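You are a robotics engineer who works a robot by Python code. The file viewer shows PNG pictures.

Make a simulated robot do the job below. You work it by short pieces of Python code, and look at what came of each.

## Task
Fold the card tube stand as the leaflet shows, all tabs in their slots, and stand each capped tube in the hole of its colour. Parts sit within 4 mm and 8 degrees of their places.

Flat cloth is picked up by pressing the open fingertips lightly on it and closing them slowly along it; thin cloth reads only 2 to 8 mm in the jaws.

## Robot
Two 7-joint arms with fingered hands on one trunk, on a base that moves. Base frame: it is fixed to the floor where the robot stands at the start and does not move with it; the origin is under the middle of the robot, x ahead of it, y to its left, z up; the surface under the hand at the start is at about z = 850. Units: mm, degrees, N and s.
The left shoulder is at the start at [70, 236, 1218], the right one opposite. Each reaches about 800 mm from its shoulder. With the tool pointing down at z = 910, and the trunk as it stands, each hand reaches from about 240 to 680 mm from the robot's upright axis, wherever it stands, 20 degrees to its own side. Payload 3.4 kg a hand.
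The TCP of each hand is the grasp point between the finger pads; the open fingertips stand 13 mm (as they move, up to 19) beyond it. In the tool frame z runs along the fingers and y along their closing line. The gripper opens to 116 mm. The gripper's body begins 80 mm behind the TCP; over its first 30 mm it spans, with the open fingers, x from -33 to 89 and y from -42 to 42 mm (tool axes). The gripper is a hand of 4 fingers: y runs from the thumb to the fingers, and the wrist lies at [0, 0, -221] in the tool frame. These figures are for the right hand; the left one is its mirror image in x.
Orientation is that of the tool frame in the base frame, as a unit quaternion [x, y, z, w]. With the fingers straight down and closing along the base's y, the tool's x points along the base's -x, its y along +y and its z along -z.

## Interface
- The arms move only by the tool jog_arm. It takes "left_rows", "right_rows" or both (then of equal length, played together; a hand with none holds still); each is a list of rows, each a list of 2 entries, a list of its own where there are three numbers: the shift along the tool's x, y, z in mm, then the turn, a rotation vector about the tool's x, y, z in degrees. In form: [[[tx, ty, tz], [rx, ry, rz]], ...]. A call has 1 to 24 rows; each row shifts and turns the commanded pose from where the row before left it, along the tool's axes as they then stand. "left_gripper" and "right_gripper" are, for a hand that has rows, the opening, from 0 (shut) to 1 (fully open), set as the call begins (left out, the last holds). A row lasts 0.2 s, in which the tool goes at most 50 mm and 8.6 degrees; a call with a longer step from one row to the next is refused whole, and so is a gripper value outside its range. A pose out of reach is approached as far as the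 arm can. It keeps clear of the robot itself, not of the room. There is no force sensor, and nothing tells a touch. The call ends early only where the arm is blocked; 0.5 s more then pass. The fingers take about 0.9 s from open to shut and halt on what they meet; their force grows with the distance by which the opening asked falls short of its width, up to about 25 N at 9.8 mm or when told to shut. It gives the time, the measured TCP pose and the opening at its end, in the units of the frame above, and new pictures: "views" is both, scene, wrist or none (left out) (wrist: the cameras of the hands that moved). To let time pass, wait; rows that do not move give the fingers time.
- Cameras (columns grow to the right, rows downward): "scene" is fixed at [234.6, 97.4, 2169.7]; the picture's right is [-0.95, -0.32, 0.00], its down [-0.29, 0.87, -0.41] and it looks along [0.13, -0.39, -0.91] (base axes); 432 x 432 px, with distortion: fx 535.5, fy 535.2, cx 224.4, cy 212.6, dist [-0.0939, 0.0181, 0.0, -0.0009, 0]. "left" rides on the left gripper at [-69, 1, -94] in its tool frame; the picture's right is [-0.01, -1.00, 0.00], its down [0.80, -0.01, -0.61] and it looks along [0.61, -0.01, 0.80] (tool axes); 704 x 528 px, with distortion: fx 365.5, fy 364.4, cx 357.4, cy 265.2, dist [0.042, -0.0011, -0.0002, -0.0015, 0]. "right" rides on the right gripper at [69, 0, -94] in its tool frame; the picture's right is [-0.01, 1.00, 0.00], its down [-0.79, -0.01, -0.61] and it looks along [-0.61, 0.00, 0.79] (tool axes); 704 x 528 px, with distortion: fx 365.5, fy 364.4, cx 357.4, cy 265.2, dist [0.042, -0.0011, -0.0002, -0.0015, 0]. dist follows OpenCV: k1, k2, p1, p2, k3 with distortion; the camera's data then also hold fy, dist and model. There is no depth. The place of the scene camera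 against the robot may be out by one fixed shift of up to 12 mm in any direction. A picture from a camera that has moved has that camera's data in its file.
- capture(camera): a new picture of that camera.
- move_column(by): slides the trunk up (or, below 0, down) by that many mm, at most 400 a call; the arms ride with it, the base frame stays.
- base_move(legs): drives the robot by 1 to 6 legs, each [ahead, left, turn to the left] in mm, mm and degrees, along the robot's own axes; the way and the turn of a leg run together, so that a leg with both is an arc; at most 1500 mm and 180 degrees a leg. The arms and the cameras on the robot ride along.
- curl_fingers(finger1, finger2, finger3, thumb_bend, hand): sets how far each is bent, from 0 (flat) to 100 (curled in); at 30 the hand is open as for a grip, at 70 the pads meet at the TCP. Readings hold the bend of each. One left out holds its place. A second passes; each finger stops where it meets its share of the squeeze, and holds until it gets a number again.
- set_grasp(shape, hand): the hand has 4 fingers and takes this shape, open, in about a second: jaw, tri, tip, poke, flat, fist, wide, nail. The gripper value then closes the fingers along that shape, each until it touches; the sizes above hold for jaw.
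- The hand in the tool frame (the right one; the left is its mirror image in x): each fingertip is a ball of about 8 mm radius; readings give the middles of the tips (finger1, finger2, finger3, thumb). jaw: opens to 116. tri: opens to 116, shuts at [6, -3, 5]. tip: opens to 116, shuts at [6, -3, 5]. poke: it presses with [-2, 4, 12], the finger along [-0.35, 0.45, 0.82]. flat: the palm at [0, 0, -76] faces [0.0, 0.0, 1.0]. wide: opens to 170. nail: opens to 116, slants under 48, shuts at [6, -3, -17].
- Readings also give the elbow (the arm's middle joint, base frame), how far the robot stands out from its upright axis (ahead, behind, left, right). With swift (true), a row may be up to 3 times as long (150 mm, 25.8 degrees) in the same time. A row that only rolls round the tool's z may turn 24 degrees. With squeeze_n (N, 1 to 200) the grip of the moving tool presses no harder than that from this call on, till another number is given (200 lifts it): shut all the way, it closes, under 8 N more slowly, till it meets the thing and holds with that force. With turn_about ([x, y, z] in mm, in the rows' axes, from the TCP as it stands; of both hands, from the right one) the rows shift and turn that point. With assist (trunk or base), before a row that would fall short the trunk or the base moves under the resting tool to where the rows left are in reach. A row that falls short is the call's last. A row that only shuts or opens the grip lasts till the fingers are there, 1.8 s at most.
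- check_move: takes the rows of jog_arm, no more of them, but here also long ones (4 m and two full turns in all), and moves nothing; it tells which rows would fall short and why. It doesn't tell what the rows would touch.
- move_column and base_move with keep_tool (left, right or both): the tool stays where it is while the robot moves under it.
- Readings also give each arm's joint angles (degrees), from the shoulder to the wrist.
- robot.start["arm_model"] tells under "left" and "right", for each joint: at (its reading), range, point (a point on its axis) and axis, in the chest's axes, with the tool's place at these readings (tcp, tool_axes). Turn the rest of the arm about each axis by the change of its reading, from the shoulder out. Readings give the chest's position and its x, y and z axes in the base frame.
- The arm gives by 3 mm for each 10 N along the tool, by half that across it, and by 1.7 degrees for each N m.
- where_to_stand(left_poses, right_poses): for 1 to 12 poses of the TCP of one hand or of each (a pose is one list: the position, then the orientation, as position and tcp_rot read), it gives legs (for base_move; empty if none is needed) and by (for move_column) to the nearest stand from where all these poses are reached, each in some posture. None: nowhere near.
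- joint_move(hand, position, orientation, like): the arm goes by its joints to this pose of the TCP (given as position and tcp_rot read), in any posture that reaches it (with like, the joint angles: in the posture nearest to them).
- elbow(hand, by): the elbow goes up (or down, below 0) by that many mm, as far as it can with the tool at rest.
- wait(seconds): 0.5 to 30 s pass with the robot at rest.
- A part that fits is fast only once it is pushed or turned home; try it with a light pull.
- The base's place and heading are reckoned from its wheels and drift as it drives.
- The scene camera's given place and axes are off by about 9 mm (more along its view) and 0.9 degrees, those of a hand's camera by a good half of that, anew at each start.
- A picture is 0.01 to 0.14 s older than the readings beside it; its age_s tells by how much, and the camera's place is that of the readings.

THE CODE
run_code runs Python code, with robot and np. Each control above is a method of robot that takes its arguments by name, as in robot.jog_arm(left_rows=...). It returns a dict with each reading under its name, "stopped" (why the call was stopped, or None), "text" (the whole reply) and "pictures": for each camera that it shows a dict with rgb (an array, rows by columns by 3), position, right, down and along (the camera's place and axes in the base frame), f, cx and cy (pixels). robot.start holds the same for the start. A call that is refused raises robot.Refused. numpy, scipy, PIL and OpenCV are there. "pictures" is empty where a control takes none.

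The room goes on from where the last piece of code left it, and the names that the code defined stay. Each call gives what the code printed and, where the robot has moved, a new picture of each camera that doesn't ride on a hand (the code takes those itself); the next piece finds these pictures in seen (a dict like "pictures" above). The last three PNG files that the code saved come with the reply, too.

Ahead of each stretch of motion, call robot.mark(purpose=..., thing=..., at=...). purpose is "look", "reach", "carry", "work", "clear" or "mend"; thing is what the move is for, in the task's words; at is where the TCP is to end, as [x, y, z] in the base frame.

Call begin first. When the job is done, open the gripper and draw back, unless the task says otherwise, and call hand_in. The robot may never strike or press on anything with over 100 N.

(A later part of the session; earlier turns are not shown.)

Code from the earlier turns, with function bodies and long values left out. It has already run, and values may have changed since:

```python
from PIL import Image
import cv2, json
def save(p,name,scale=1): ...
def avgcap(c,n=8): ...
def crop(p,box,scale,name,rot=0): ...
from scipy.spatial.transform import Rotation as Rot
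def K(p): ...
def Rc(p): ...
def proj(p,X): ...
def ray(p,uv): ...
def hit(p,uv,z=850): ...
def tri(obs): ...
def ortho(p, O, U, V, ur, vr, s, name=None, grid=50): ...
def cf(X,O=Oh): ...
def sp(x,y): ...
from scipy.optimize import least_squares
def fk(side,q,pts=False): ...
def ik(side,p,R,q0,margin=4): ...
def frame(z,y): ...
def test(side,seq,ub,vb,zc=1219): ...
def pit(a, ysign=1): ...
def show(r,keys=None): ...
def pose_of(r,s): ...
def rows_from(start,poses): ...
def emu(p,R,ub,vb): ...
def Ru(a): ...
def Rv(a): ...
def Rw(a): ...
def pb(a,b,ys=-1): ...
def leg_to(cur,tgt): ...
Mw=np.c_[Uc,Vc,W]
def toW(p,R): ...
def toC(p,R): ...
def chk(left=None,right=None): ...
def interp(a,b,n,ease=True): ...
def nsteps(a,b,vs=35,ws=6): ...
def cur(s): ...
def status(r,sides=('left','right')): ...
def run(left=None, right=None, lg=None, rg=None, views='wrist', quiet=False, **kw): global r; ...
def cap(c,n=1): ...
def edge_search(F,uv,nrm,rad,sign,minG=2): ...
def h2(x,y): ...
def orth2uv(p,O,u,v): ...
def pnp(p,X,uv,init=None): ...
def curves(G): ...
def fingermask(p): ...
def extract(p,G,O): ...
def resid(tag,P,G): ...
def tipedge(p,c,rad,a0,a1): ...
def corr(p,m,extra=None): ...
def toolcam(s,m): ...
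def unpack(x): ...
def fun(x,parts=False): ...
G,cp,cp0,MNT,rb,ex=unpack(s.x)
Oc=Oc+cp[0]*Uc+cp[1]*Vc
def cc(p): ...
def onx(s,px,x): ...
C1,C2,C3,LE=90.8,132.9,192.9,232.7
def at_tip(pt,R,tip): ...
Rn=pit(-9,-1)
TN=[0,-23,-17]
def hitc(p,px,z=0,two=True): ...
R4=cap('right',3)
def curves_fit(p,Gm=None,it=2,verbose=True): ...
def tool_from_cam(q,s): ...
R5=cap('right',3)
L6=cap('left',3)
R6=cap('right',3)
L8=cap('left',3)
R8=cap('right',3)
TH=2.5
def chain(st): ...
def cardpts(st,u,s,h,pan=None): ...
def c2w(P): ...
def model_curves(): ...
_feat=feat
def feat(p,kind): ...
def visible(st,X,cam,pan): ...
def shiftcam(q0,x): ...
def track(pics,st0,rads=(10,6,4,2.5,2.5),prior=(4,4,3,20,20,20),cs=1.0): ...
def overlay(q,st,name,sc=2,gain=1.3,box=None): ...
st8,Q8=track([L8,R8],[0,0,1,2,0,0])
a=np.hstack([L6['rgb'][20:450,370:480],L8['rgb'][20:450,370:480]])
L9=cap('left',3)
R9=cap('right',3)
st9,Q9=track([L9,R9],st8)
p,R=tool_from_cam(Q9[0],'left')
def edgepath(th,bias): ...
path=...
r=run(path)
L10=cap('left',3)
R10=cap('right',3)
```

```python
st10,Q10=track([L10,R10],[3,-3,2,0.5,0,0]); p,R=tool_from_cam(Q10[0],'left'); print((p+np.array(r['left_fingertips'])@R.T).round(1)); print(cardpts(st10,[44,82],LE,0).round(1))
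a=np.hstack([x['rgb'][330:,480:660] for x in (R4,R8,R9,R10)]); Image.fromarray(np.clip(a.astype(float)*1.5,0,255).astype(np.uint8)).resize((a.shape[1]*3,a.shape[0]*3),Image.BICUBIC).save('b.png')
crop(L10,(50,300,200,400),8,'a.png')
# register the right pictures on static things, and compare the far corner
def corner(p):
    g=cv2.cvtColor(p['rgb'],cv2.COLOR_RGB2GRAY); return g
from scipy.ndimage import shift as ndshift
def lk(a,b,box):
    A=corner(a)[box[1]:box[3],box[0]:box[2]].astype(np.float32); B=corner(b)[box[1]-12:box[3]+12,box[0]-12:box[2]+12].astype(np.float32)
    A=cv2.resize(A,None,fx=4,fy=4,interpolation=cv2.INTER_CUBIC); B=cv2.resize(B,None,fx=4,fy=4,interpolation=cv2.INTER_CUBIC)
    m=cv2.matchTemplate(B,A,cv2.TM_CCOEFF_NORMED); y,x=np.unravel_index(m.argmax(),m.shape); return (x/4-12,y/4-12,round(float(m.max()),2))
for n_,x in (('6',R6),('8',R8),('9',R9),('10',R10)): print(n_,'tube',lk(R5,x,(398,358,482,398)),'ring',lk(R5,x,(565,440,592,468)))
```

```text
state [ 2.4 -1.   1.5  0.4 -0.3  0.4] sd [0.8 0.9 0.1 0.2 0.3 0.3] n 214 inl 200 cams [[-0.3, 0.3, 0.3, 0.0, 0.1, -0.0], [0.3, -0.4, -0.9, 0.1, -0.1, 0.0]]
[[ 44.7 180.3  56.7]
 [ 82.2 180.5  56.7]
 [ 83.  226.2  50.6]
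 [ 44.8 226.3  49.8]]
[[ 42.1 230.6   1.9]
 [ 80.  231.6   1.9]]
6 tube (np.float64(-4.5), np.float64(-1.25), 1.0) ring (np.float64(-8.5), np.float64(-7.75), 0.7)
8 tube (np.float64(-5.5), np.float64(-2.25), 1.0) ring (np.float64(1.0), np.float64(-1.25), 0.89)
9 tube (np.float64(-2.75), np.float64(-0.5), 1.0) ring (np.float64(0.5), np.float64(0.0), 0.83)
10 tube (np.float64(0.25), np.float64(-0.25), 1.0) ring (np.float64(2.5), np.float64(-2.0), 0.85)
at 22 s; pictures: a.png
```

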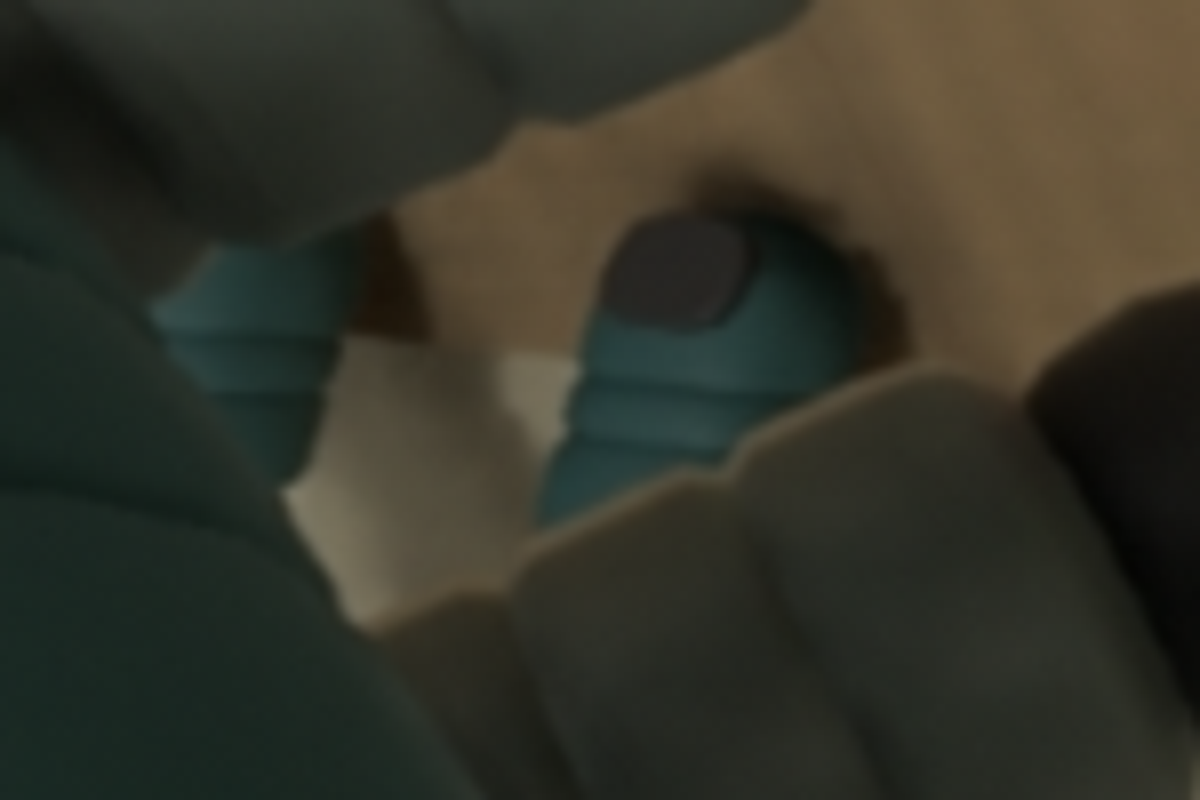

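```python
ST=st10.copy()
def CP(u,v,z,st=None):
    st=ST if st is None else st
    P=cardpts(np.r_[st[:3],0,0,0],u,v,0,0); return np.array([P[0],P[1],z])
def CR(R,st=None): return Rw((ST if st is None else st)[2])@R
robot.mark(purpose='mend',thing='card tube stand (grip the tab edge and the red hole)',at=c2w(CP(104,205,20)).round().tolist())
r=robot.set_grasp(shape='jaw',hand='left')
Rp_=CR(Rv(-7)@pit(0,-1)); print(Rp_@[-19,0,8],Rp_@[19,0,8])
TJ=[-19,0,8]
a=at_tip(CP(85.1,206.5,34),Rp_,TJ); b=at_tip(CP(85.1,206.5,17),Rp_,TJ)
path=interp(cur('left'),a,5)+interp(a,b,2)
r=run(path,lg=59/116)
L11=cap('left',3); R11=cap('right',3)
st11,Q11=track([L11,R11],st10,rads=(6,4,2.5,2.5)); p,R=tool_from_cam(Q11[0],'left'); print((p+np.array(r['left_fingertips'])@R.T).round(1)); print(cardpts(st11,[85.1,85.1],[G['vh'],LE],0).round(1))
overlay(Q11[0],st11,'a.png')
```

```text
[-17.87760044  -0.45627826 -10.25588674] [19.82687517  0.50602832 -5.62485169]
left pos [ 99.8 204.7  28.7] err [-1.9 -1.2  1.4] [ 0.15 -0.15 -0.14] open 58.4 bend [50.0, 50.0, 50.0, 50.0] q [83, 10, -91, 66, -91, 79, 56]
   tips tool [[-19.4, 38.6, 5.0], [19.3, 38.0, 5.0], [19.1, -36.4, 4.7], [-19.0, -37.4, 5.8]]
   tips card [[82.0, 165.7, 21.2], [120.4, 167.2, 26.0], [118.5, 241.6, 26.5], [80.8, 241.7, 20.7]]
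t 25.4 stopped None chest z 1158.2
state [ 2.  -1.7  1.3  0.6 -0.7  0.9] sd [0.8 0.9 0.1 0.3 0.3 0.3] n 199 inl 186 cams [[0.1, -0.2, 0.5, 0.1, -0.0, -0.0], [-0.1, 0.3, -0.8, 0.0, -0.1, 0.0]]
[[ 82.1 167.2  20.6]
 [120.5 168.7  25.3]
 [118.6 243.   25.8]
 [ 80.9 243.2  20.1]]
[[ 84.9 160.5   1.6]
 [ 83.3 230.9   2.1]]
at 25 s; pictures: scene, a.png
```

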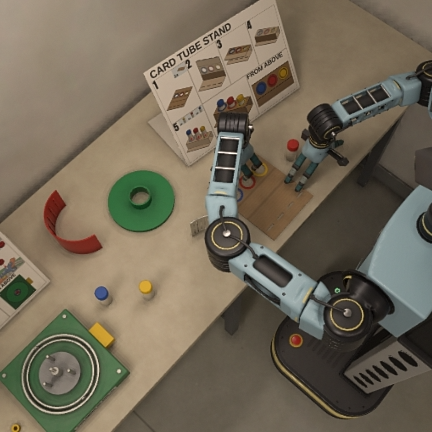

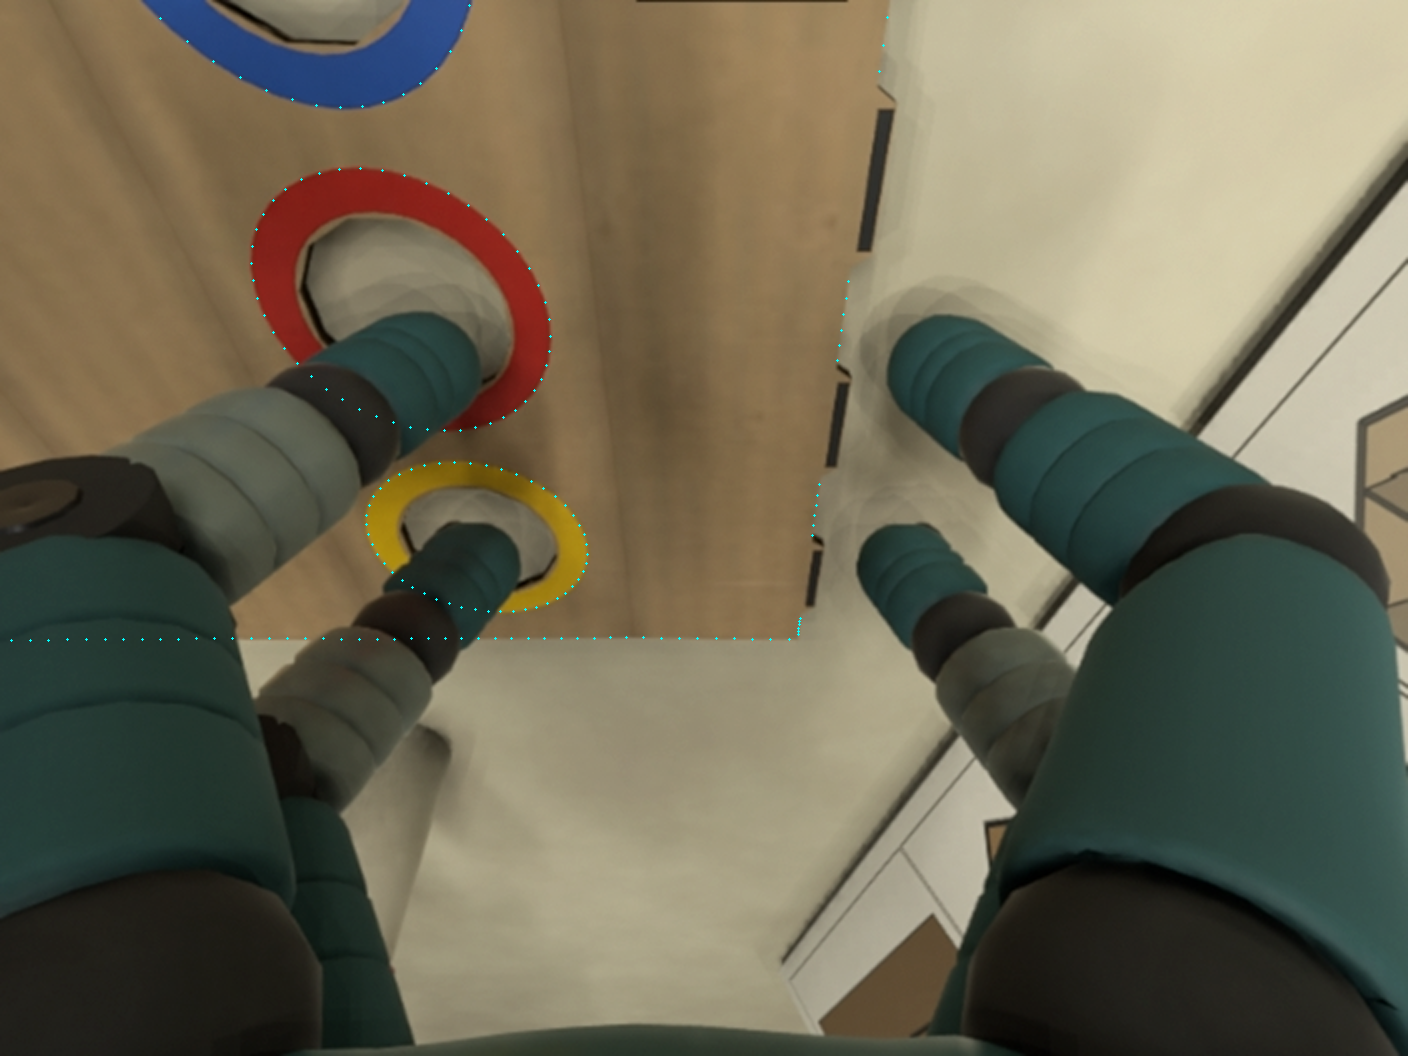

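```python
ST=st11.copy()
TJ=[-19,0,5]
tip_cmd=cur('left')[0]+cur('left')[1]@TJ
Rp_=CR(Rv(-9.5)@pit(0,-1))
g0=tip_cmd+[2.6,-1.7,-14.6]; print(tip_cmd,g0)
a=at_tip(g0+[0,0,6],Rp_,TJ); b=at_tip(g0,Rp_,TJ)
r=run(interp(cur('left'),a,2)+interp(a,b,2))
L12=cap('left',2)
robot.mark(purpose='work',thing='card tube stand (grip the tab edge)',at=toW(*b)[0].round().tolist())
r=run([b,b,b],lg=40/116,squeeze_n=7); status(r,['right'])
L13=cap('left',3); R13=cap('right',3)
st13,Q13=track([L13,R13],st11,rads=(8,4,2.5,2.5)); p,R=tool_from_cam(Q13[0],'left'); print((p+np.array(r['left_fingertips'])@R.T).round(1)); print(cardpts(st13,[85.1,85.1],[G['vh'],LE],0).round(1))
save(L12,'a.png',2); overlay(Q13[0],st13,'b.png')
```

```text
[ 83.44186356 205.44345192  19.97763845] [ 86.04186356 203.74345192   5.37763845]
left pos [102.3 201.5  17.2] err [-1.6 -2.7  3.8] [0.22 0.21 0.02] open 58.4 bend [50.0, 50.0, 50.0, 50.0] q [82, 11, -91, 67, -92, 76, 56]
   tips tool [[-18.3, 37.4, 4.6], [19.3, 38.0, 5.0], [19.1, -36.4, 4.7], [-18.8, -38.2, 4.4]]
   tips card [[85.9, 163.7, 9.6], [123.1, 164.0, 15.2], [121.1, 238.3, 15.8], [83.6, 239.3, 10.0]]
t 26.8 stopped None chest z 1158.1
left pos [102.1 201.7  17. ] err [-1.8 -2.4  3.6] [0.29 0.31 0.03] open 41.0 bend [55.0, 60.0, 60.0, 55.0] q [82, 11, -91, 67, -92, 77, 56]
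   tips tool [[-19.0, 29.2, 4.4], [18.7, 21.7, 2.4], [18.5, -22.0, 3.1], [-18.1, -28.6, 3.4]]
   tips card [[84.8, 172.2, 9.5], [121.5, 180.5, 17.5], [120.4, 224.1, 17.0], [84.2, 230.0, 10.9]]
t 28.1 stopped None chest z 1157.9
right pos [252.6  60.8   1.4] err [-3.  -1.4  4.2] [-0.01  1.19 -0.  ] open 169.7 bend [0.0, 0.0, 0.0, 0.0] q [65, 48, -79, 119, -110, 94, 159]
   tips tool [[18.9, 94.1, -14.2], [-19.1, 94.1, -14.6], [-19.1, -93.0, -12.4], [18.5, -94.8, -13.6]]
   tips card [[157.9, 41.9, 11.0], [157.9, 79.9, 11.4], [344.9, 79.9, 18.3], [346.6, 42.3, 19.6]]
t 28.1 stopped None chest z 1157.9
state [ 2.5 -2.2  1.2  0.6 -0.8  0.9] sd [0.8 0.8 0.1 0.3 0.3 0.3] n 164 inl 147 cams [[-0.3, -0.4, 0.1, 0.1, 0.1, -0.1], [0.3, 0.5, -0.6, 0.0, -0.1, -0.0]]
[[ 84.6 173.4   9.6]
 [121.3 181.7  17.6]
 [120.3 225.4  17. ]
 [ 84.1 231.2  11. ]]
[[ 85.4 160.    1.6]
 [ 83.9 230.4   1.9]]
at 28 s; pictures: scene, a.png, b.png
```

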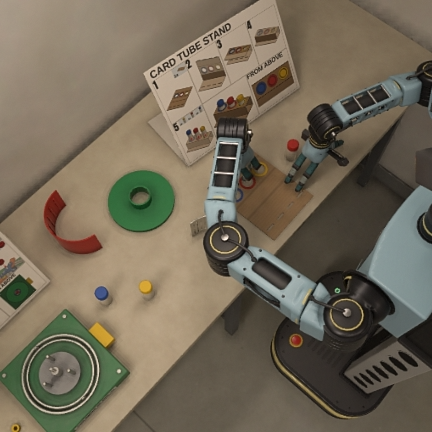

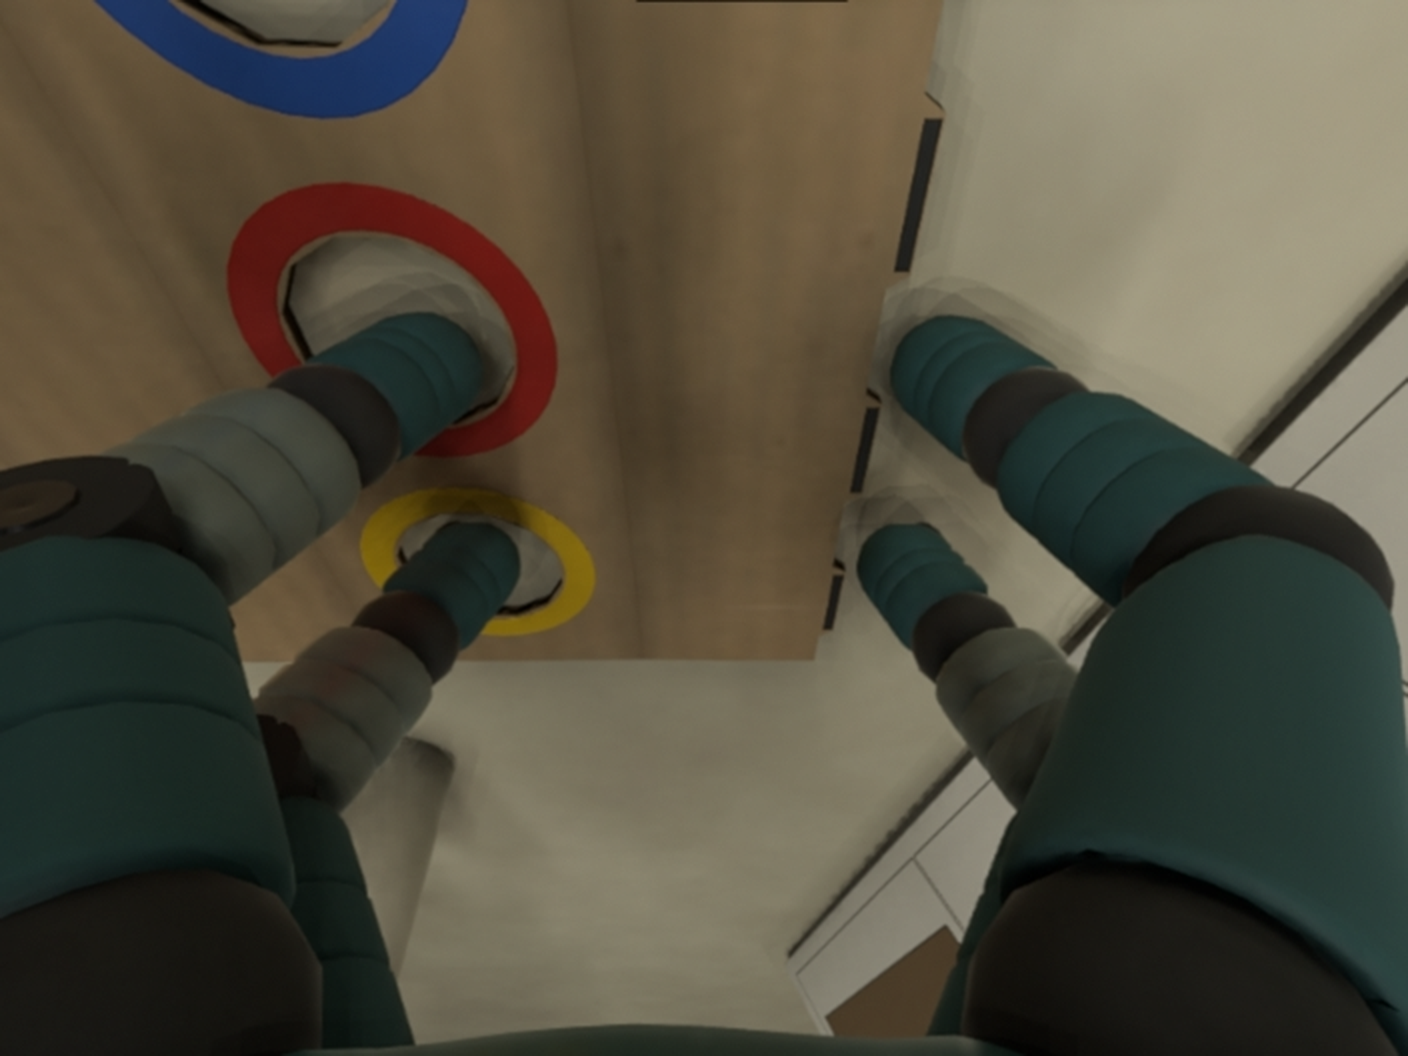

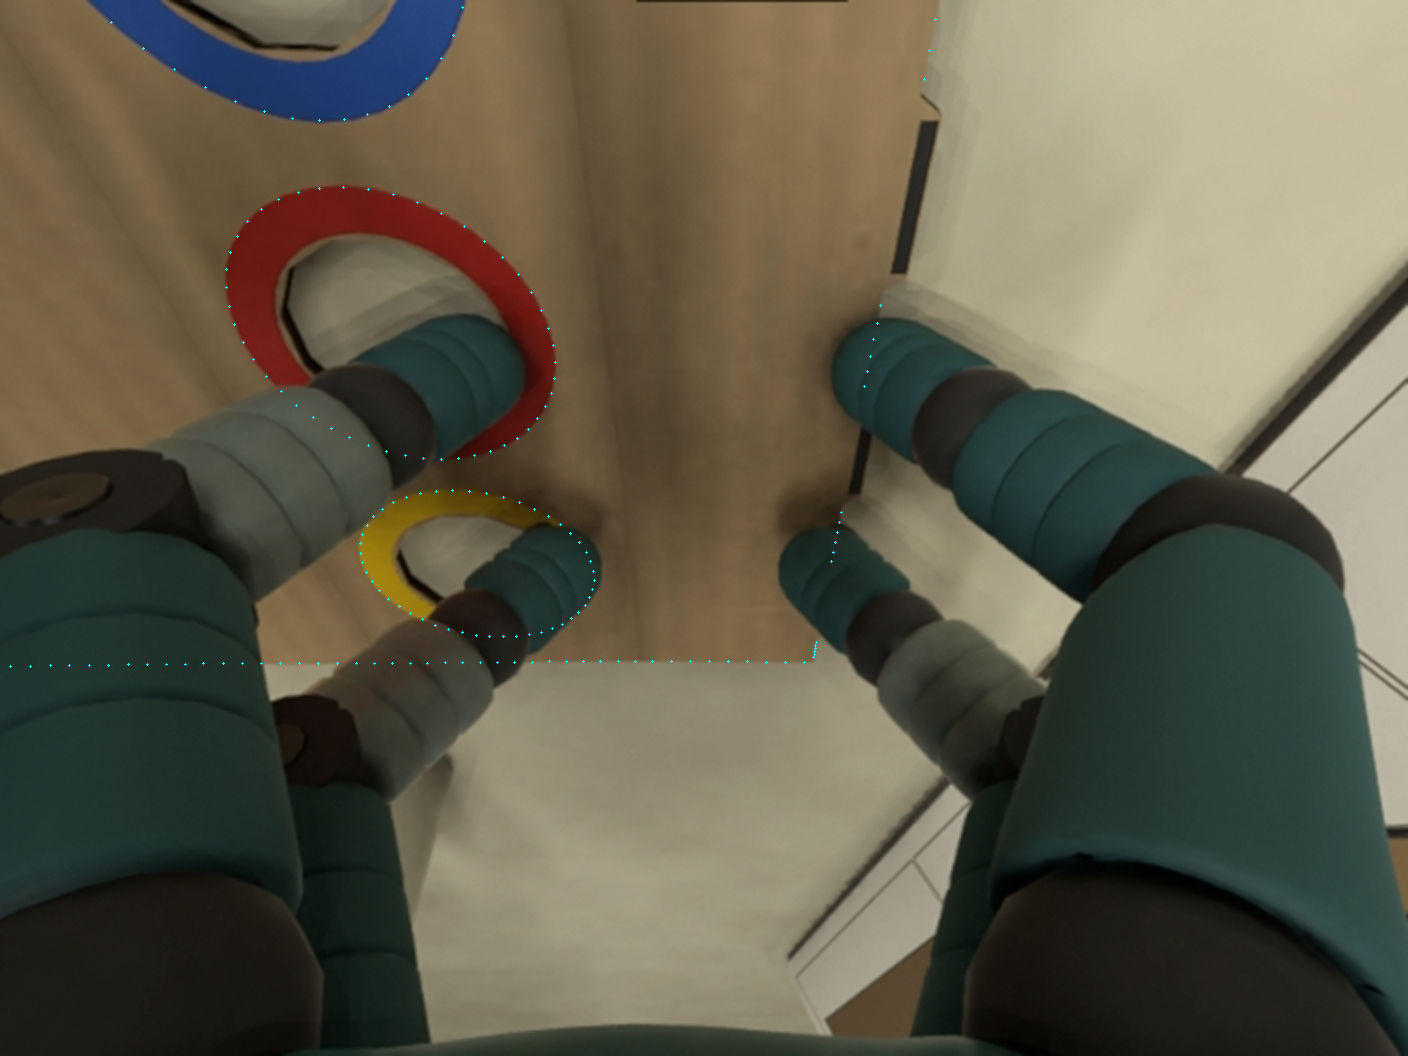

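```python
ST=st13.copy()
def about(pose,pt,ang,st=None):
    ax=CR(np.eye(3),st)[:,0]; Q=Rot.from_rotvec(ax*np.radians(ang)).as_matrix(); return (pt+Q@(pose[0]-pt),Q@pose[1])
H1=CP(85,C1,1.25)
g=cur('left')
path=[about((g[0]+[0,0,2.5*min(1,(i+1)/2)],g[1]),H1,a) for i,a in enumerate([0.5,1.5,3.5,6,9,12])]
robot.mark(purpose='work',thing='card tube stand (first fold)',at=toW(*path[-1])[0].round().tolist())
r=run(path); status(r,['right'])
L14=cap('left',3); R14=cap('right',3)
save(L14,'a.png',2); save(R14,'b.png',2)
```

```text
left pos [104.9 197.9  39.4] err [ 0.8 -0.7 -0.2] [ 0.05 -0.04  0.05] open 39.9 bend [56.0, 56.0, 56.0, 56.0] q [85, 18, -93, 85, -102, 71, 69]
   tips tool [[-19.5, 27.9, 5.1], [19.2, 28.3, 4.3], [19.0, -27.8, 4.1], [-18.2, -27.7, 5.5]]
   tips card [[87.1, 171.9, 25.5], [125.1, 170.9, 32.5], [123.6, 225.7, 44.3], [87.2, 226.3, 36.9]]
t 29.9 stopped None chest z 1159.3
right pos [253.8  61.2   0.5] err [-1.9 -1.   3.3] [-0.24  1.14  0.1 ] open 169.8 bend [0.0, 0.0, 0.0, 0.0] q [65, 48, -79, 119, -110, 94, 159]
   tips tool [[18.4, 96.5, -15.4], [-18.7, 94.4, -12.9], [-19.1, -93.0, -12.4], [18.5, -94.8, -13.6]]
   tips card [[156.6, 42.7, 11.1], [158.8, 79.8, 8.6], [346.0, 80.5, 17.4], [347.8, 42.9, 18.9]]
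t 29.9 stopped None chest z 1159.3
at 30 s; pictures: scene, a.png, b.png
```

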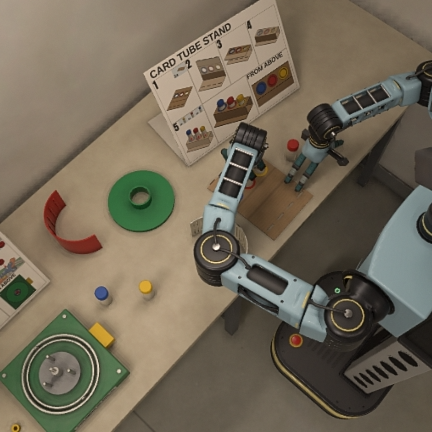

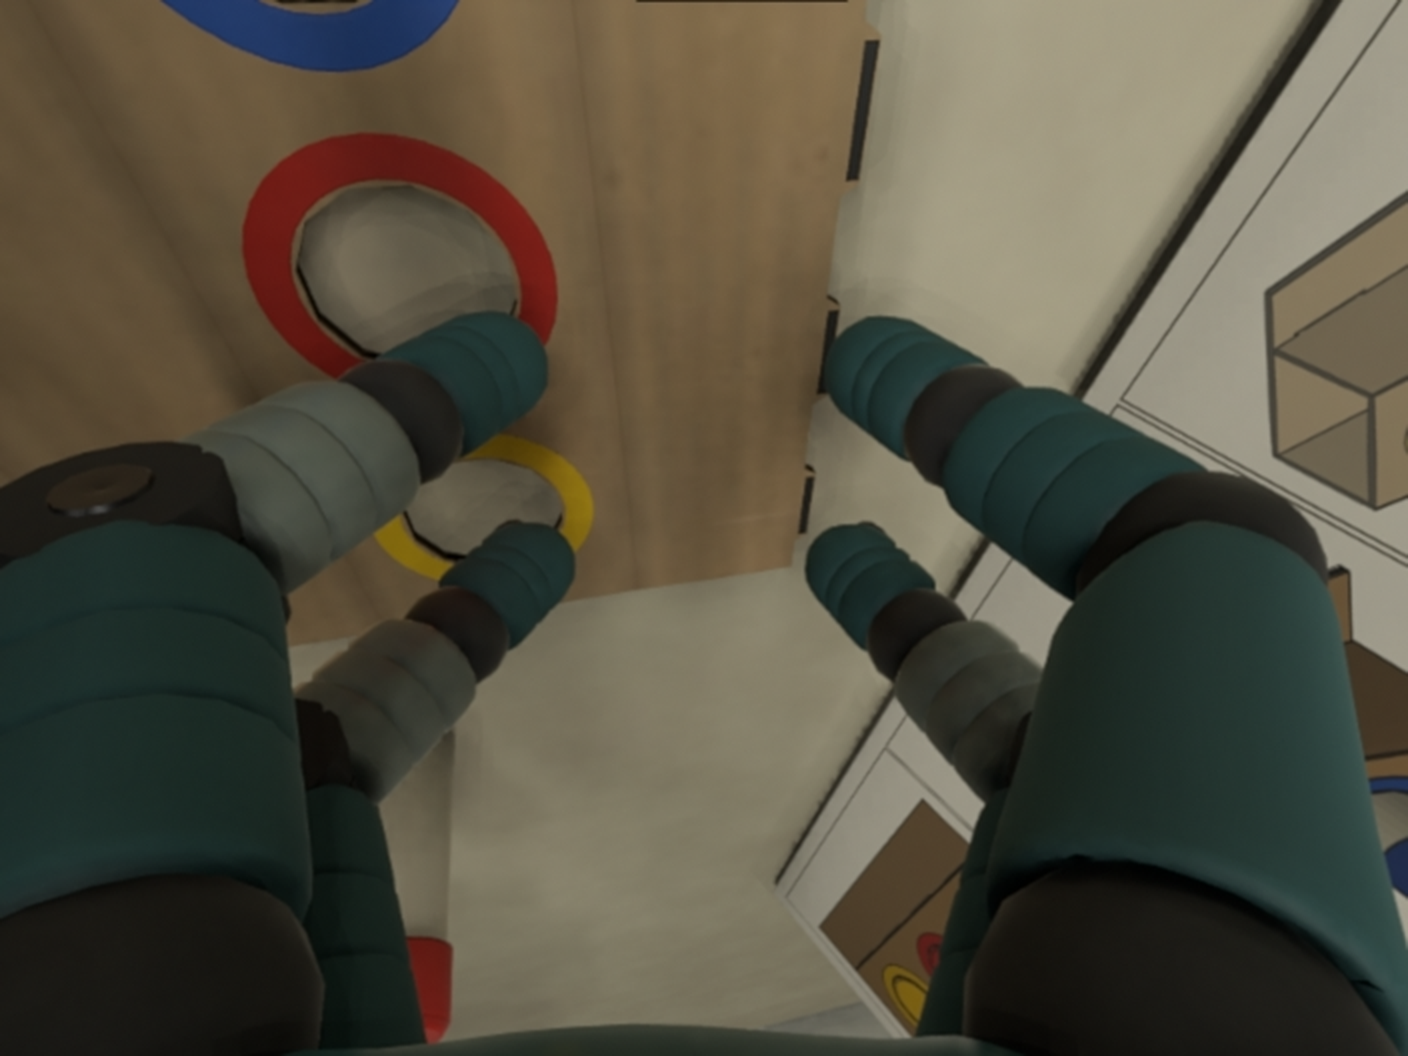

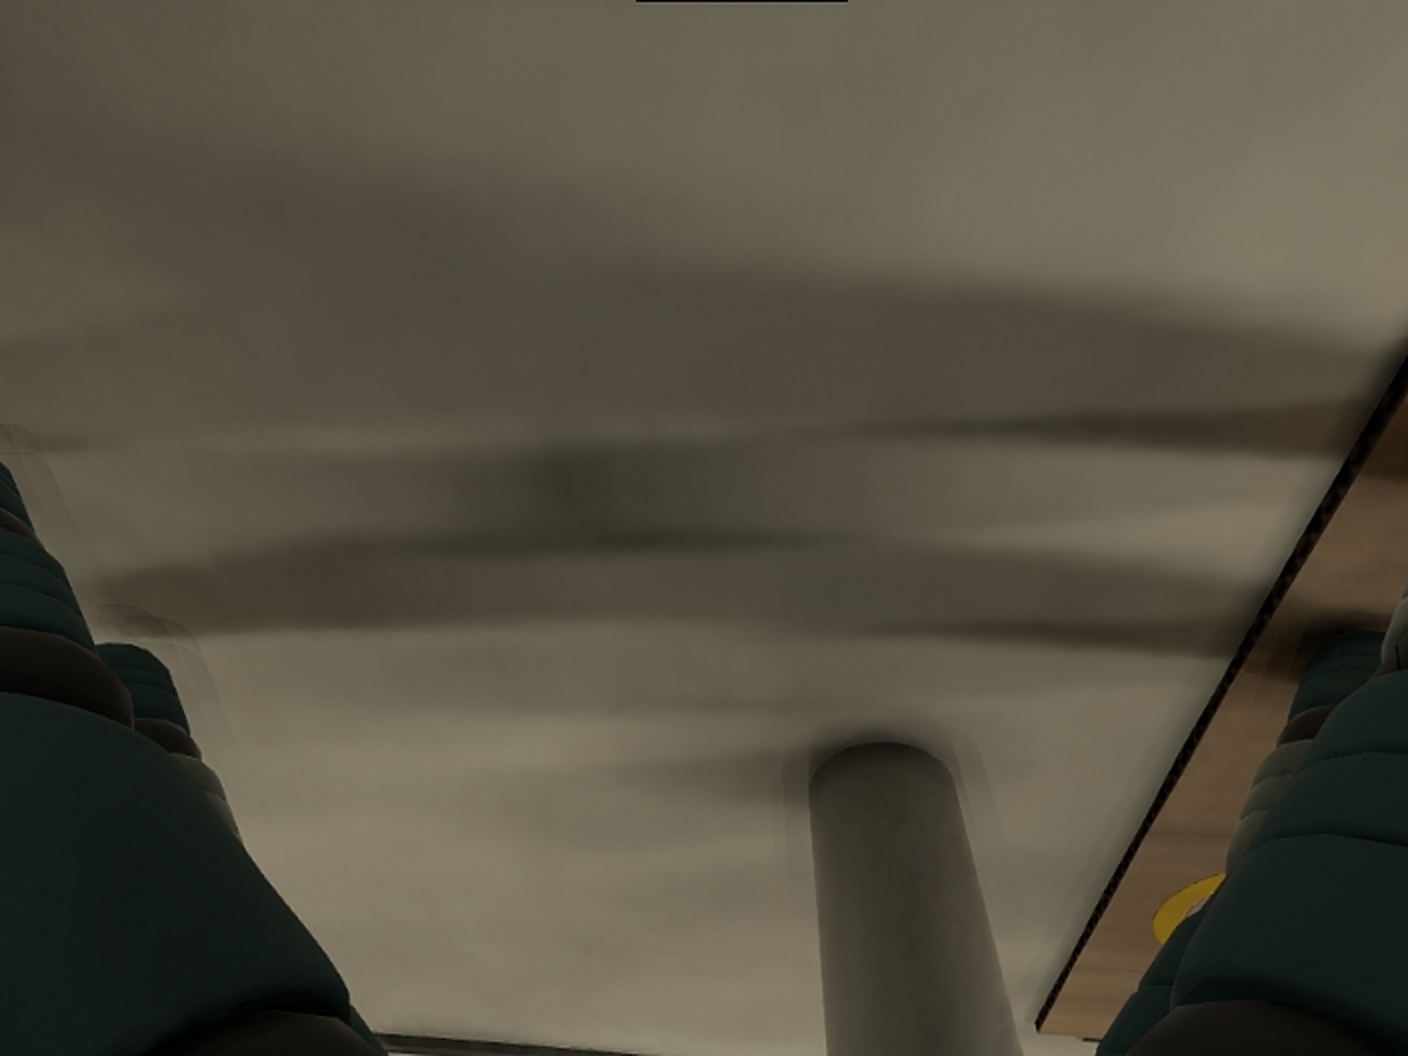

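```python
st14,Q14=track([L14,R14],st13,rads=(8,4,2.5,2.5)); ST=st14.copy()
UW=G['Wd']/2+G['hp']/2
robot.mark(purpose='mend',thing='card tube stand (strip between the red and yellow holes)',at=c2w(CP(UW,143,0)).round().tolist())
Rw_=CR(Ru(-13)@frame([0,0,-1],[-1,0,0])); TNW=[-19,0,-17]
a=at_tip(CP(UW,G['vh']+3,40),Rw_,TNW); b=at_tip(CP(UW,G['vh'],18),Rw_,TNW)
path=interp(cur('left'),a,15)+interp(a,b,3)
c=chk(path+[at_tip(CP(UW,G['vh'],3),Rw_,TNW)])
assert 'every row' in c['text']
r=robot.set_grasp(shape='nail',hand='left')
r=run(path,lg=31/116)
L15=cap('left',3); R15=cap('right',3)
st15,Q15=track([L15,R15],st14,rads=(8,4,2.5,2.5)); p,R=tool_from_cam(Q15[0],'left'); print((p+np.array(r['left_fingertips'])@R.T).round(1)); print(cardpts(st15,[UW],[G['vh']],0).round(1))
overlay(Q15[0],st15,'a.png')
```

```text
state [ 3.3 -2.5  1.4  0.6 -0.7  0.8] sd [0.8 0.9 0.1 0.3 0.3 0.4] n 162 inl 142 cams [[0.2, 0.1, 0.9, 0.1, 0.0, -0.0], [-0.2, -0.0, -1.0, 0.0, -0.1, 0.1]]
every row is in reach
left fingertips at the last pose, as now bent (base frame): [[384.0, -531.0, 831.0], [350.0, -517.0, 839.0], [329.0, -569.0, 840.0], [362.0, -582.0, 831.0]]
left pos [111.3 135.8   4.3] err [-1.4 -2.2 -1.4] [ 0.06 -0.15  0.  ] open 31.1 bend [63.0, 63.0, 63.0, 48.0] q [81, 4, -93, 63, -85, 89, -30]
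   tips tool [[-18.7, 23.2, -18.2], [18.7, 23.2, -16.9], [18.9, -24.2, -18.3], [-19.2, -23.1, -16.7]]
   tips card [[87.5, 157.5, 17.8], [88.4, 120.8, 24.9], [135.7, 122.1, 26.4], [133.8, 158.8, 16.3]]
t 35.2 stopped None chest z 1158.3
state [ 3.6 -2.   1.5  0.4 -0.5  0.9] sd [0.8 0.8 0.1 0.2 0.2 0.3] n 246 inl 221 cams [[0.3, 0.1, -0.2, 0.2, 0.1, 0.0], [-0.3, -0.1, -0.7, 0.0, -0.1, 0.0]]
[[ 87.9 159.3  17.7]
 [ 88.8 122.6  24.8]
 [136.1 123.8  26.1]
 [134.2 160.6  16.1]]
[[112.1 161.    1.5]]
at 35 s; pictures: scene, a.png
```

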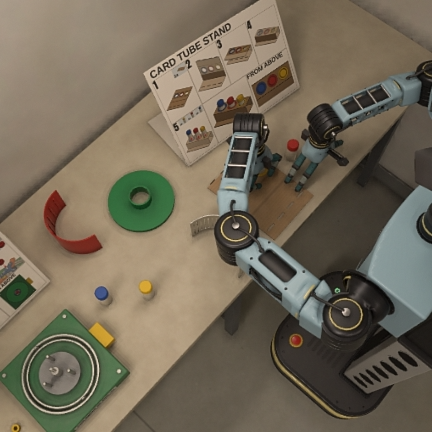

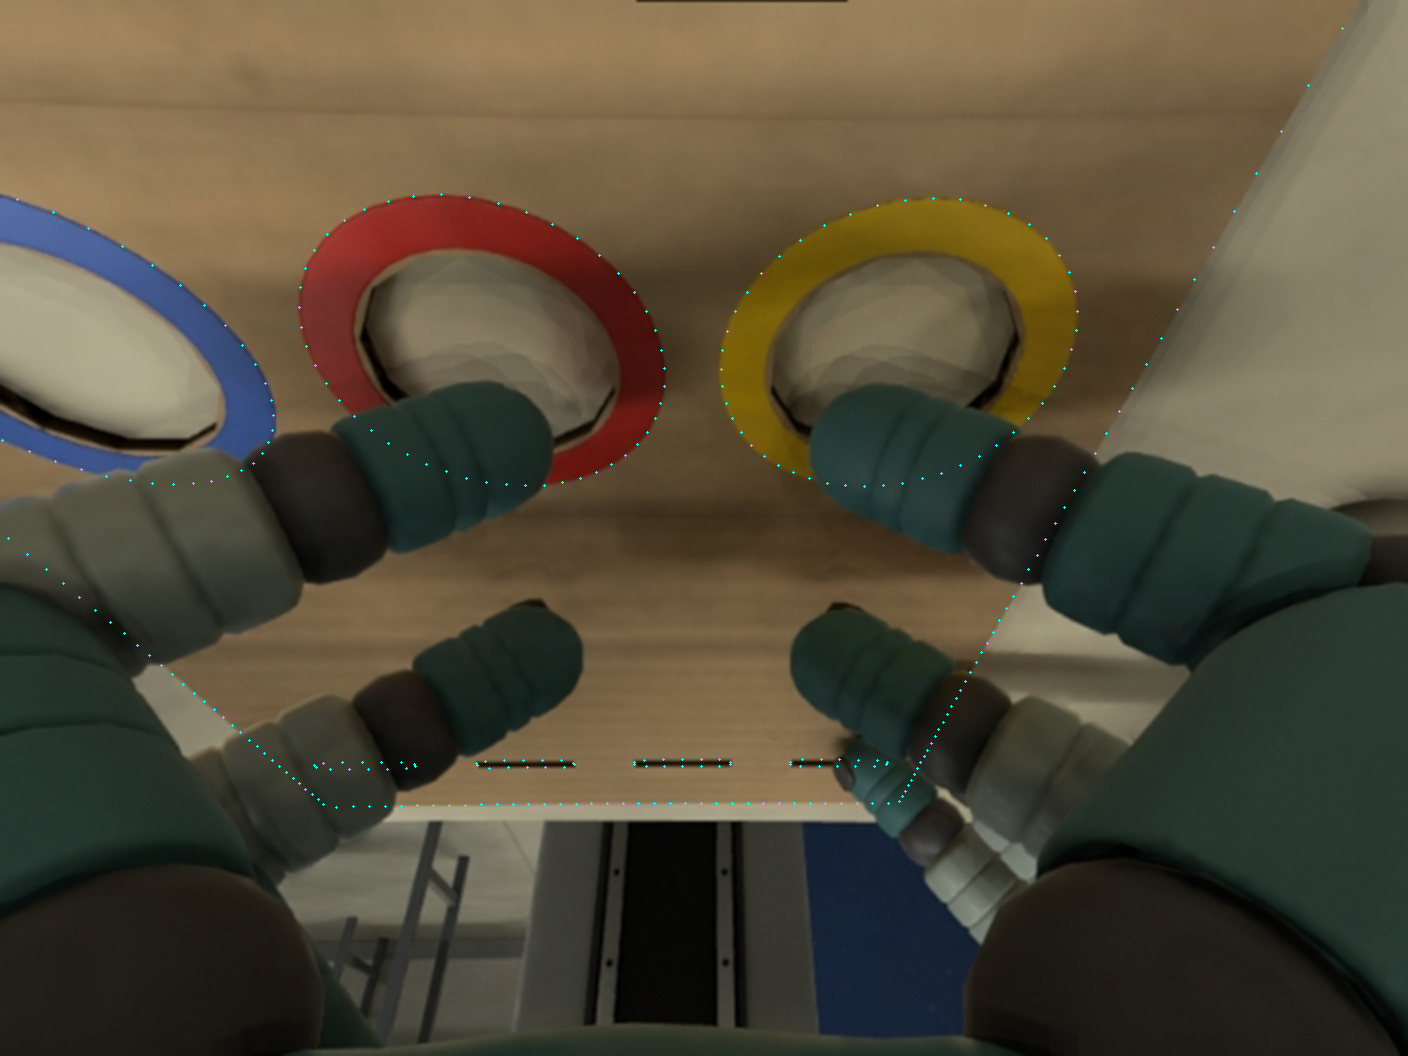

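```python
ST=st15.copy()
g=cur('left'); b=(g[0]+[1,0.5,-12.4],g[1])
r=run(interp(g,b,3))
L16=cap('left',2)
robot.mark(purpose='work',thing='card tube stand (grip the strip between the holes)',at=toW(*b)[0].round().tolist())
r=run([b],lg=0.0,squeeze_n=5); status(r,['right'])
L17=cap('left',3); R17=cap('right',3)
st17,Q17=track([L17,R17],st15,rads=(8,4,2.5,2.5)); p,R=tool_from_cam(Q17[0],'left'); print((p+np.array(r['left_fingertips'])@R.T).round(1)); print(cardpts(st17,[UW],[G['vh']],0).round(1))
crop(L16,(200,100,500,350),4,'a.png'); crop(L17,(200,100,500,350),4,'b.png')
```

```text
left pos [112.6 137.5  -3.1] err [-1.1 -1.   3.6] [ 0.42 -0.22 -0.22] open 31.3 bend [64.0, 63.0, 63.0, 48.0] q [80, 4, -94, 63, -86, 88, -31]
   tips tool [[-18.7, 23.2, -18.2], [18.7, 23.2, -16.9], [18.9, -24.2, -18.3], [-18.8, -23.0, -18.0]]
   tips card [[88.9, 159.3, 10.5], [89.6, 122.5, 17.4], [137.0, 123.6, 19.0], [135.0, 160.3, 10.5]]
t 36.5 stopped None chest z 1158.0
left pos [112.5 137.1  -3.4] err [-1.1 -1.4  3.3] [ 0.53 -0.19 -0.22] open 14.3 bend [71.0, 72.0, 71.0, 48.0] q [80, 4, -94, 63, -86, 88, -31]
   tips tool [[-18.6, 15.6, -19.1], [19.1, 13.9, -16.5], [18.8, -15.4, -17.5], [-17.7, -14.8, -18.1]]
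   tips card [[96.4, 159.1, 11.2], [98.9, 121.7, 16.8], [128.2, 122.8, 17.8], [126.8, 158.6, 10.5]]
t 37.3 stopped None chest z 1157.9
right pos [ 2.536e+02  6.110e+01 -2.000e-01] err [-2.1 -1.1  2.6] [-0.14  1.28 -0.12] open 169.7 bend [0.0, 0.0, 0.0, 0.0] q [65, 48, -79, 119, -110, 94, 159]
   tips tool [[19.0, 94.6, -13.5], [-19.2, 95.3, -13.8], [-19.6, -93.6, -13.0], [18.5, -94.8, -13.6]]
   tips card [[158.4, 42.3, 8.8], [157.8, 80.5, 9.0], [346.5, 80.6, 17.2], [347.6, 42.5, 17.9]]
t 37.3 stopped None chest z 1157.9
state [ 3.2 -2.7  1.5  0.3 -0.2  0.9] sd [0.8 0.8 0.1 0.2 0.3 0.4] n 215 inl 189 cams [[0.5, 0.1, -1.2, 0.2, 0.2, -0.0], [-0.4, -0.1, -0.9, -0.0, -0.1, 0.1]]
[[ 97.1 159.   10.2]
 [ 99.7 121.7  15.7]
 [129.  122.8  16.7]
 [127.5 158.6   9.5]]
[[111.8 160.3   1.5]]
at 37 s; pictures: scene, a.png, b.png
```

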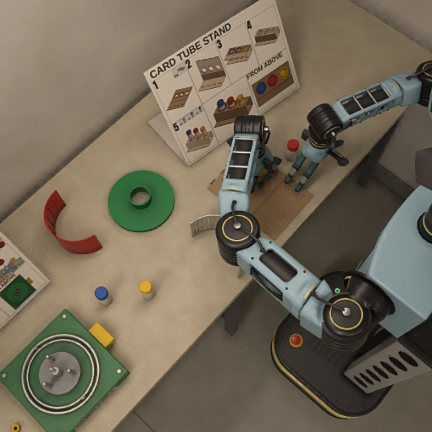

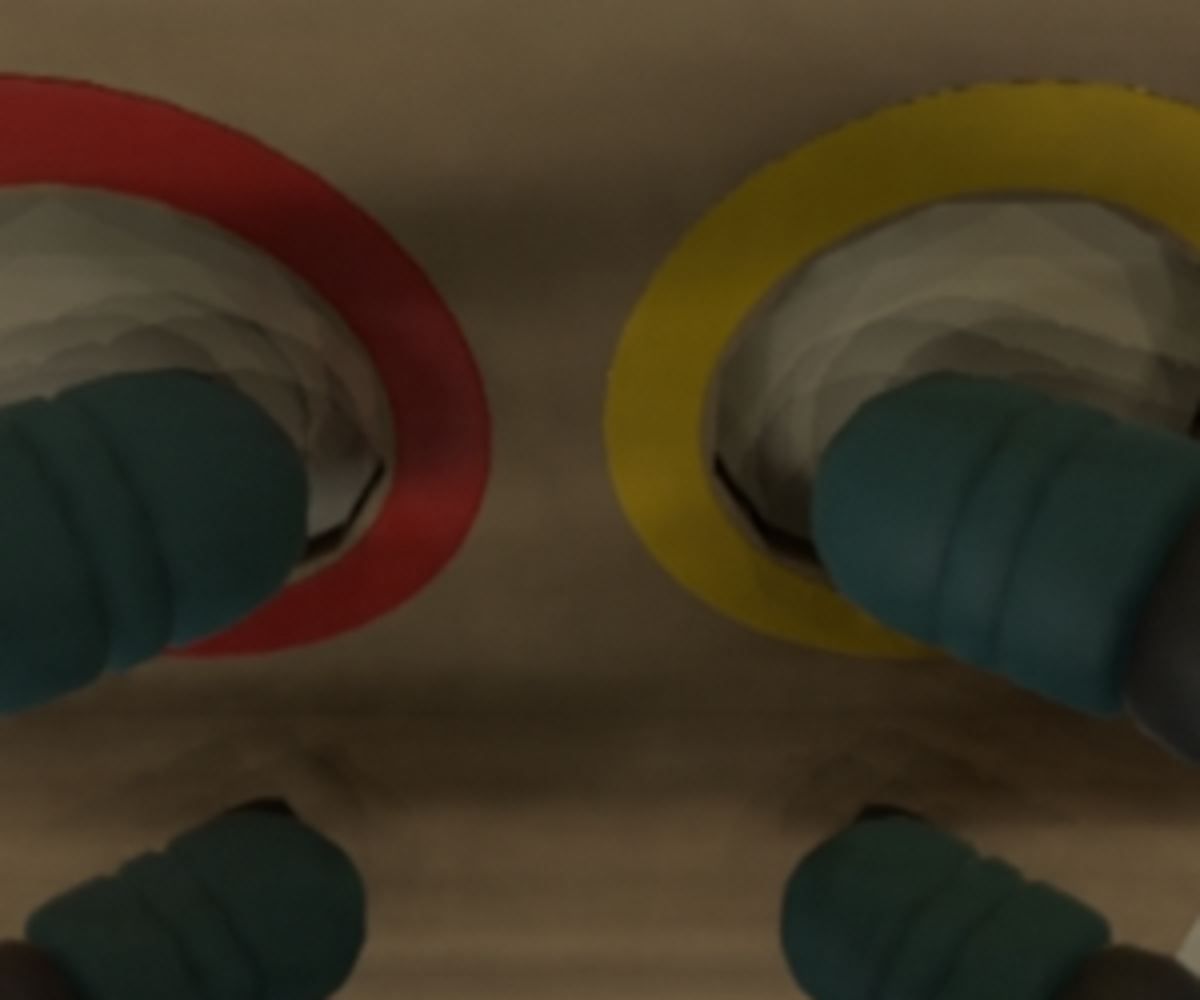

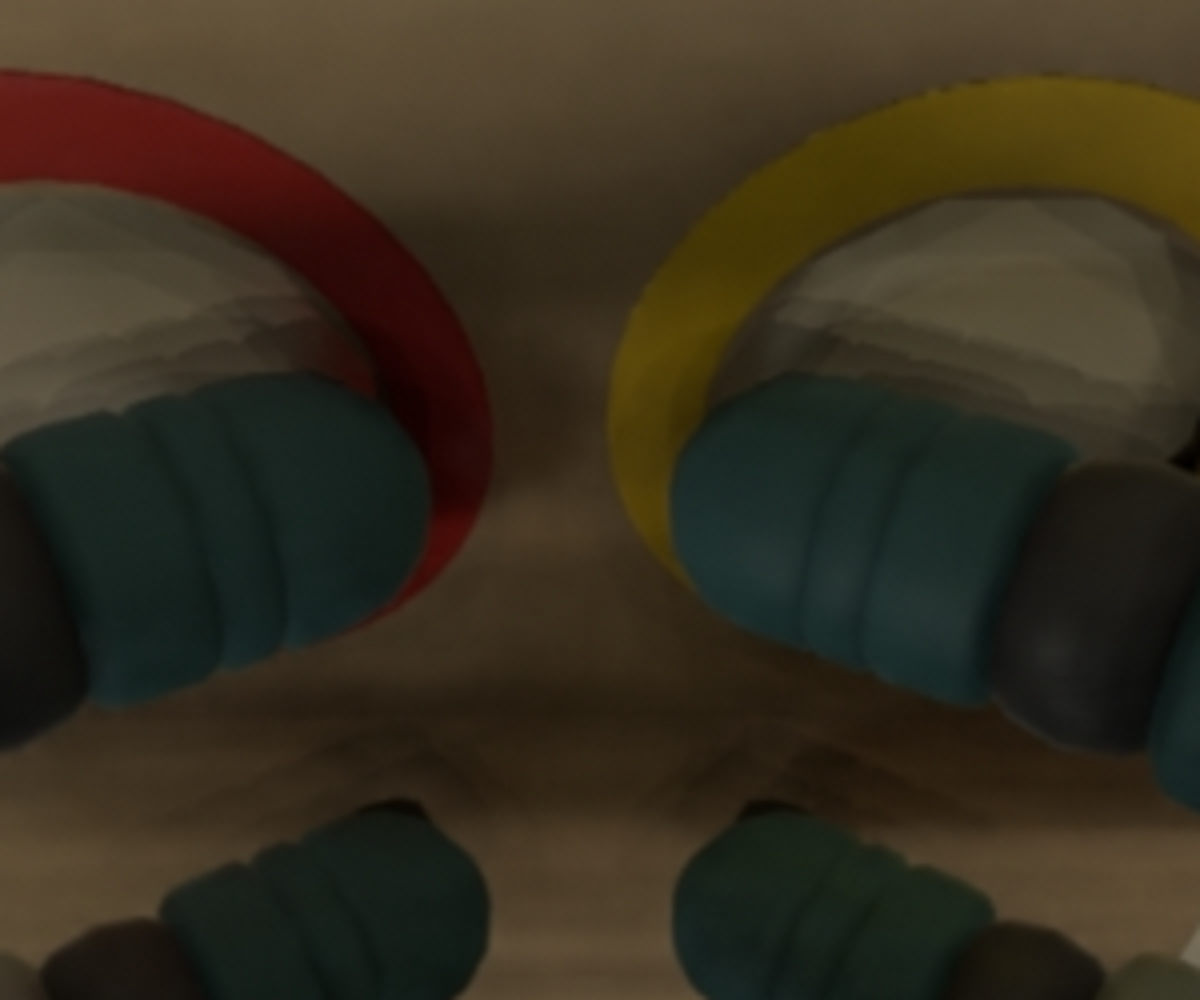

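```python
ST=st17.copy(); H1=CP(85,C1,1.25)
g=cur('left'); g1=(g[0]+[0,0,4.0],g[1])
path=[(g[0]+[0,0,2],g[1]),g1]+[about(g1,H1,a) for a in [2,5,9,14]]
robot.mark(purpose='work',thing='card tube stand (first fold)',at=toW(*path[-1])[0].round().tolist())
r=run(path); status(r,['right'])
L18=cap('left',3); R18=cap('right',3)
save(L18,'a.png',2); save(R18,'b.png',2)
```

```text
left pos [112.5 136.1   8.7] err [-1.1 -1.9 -0.7] [-0.03 -0.19 -0.23] open 0.0 bend [76.0, 76.0, 76.0, 55.0] q [84, 10, -96, 81, -96, 81, -17]
   tips tool [[-18.8, 7.3, -18.7], [19.2, 5.4, -15.9], [19.3, -6.2, -15.4], [-17.9, -4.7, -18.3]]
   tips card [[104.8, 154.4, 27.7], [107.5, 116.5, 24.3], [119.1, 116.7, 23.8], [116.8, 153.8, 27.3]]
t 39.9 stopped None chest z 1158.1
right pos [253.8  61.4  -0.3] err [-1.9 -0.8  2.5] [-0.01  1.19 -0.  ] open 169.7 bend [0.0, 0.0, 0.0, 0.0] q [65, 48, -79, 119, -110, 94, 159]
   tips tool [[19.0, 94.6, -13.5], [-19.2, 95.3, -13.8], [-19.6, -93.6, -13.0], [18.5, -94.8, -13.6]]
   tips card [[158.6, 42.4, 8.5], [157.9, 80.6, 8.8], [346.6, 81.0, 17.3], [347.8, 42.9, 17.9]]
t 39.9 stopped None chest z 1158.1
at 40 s; pictures: scene, a.png, b.png
```

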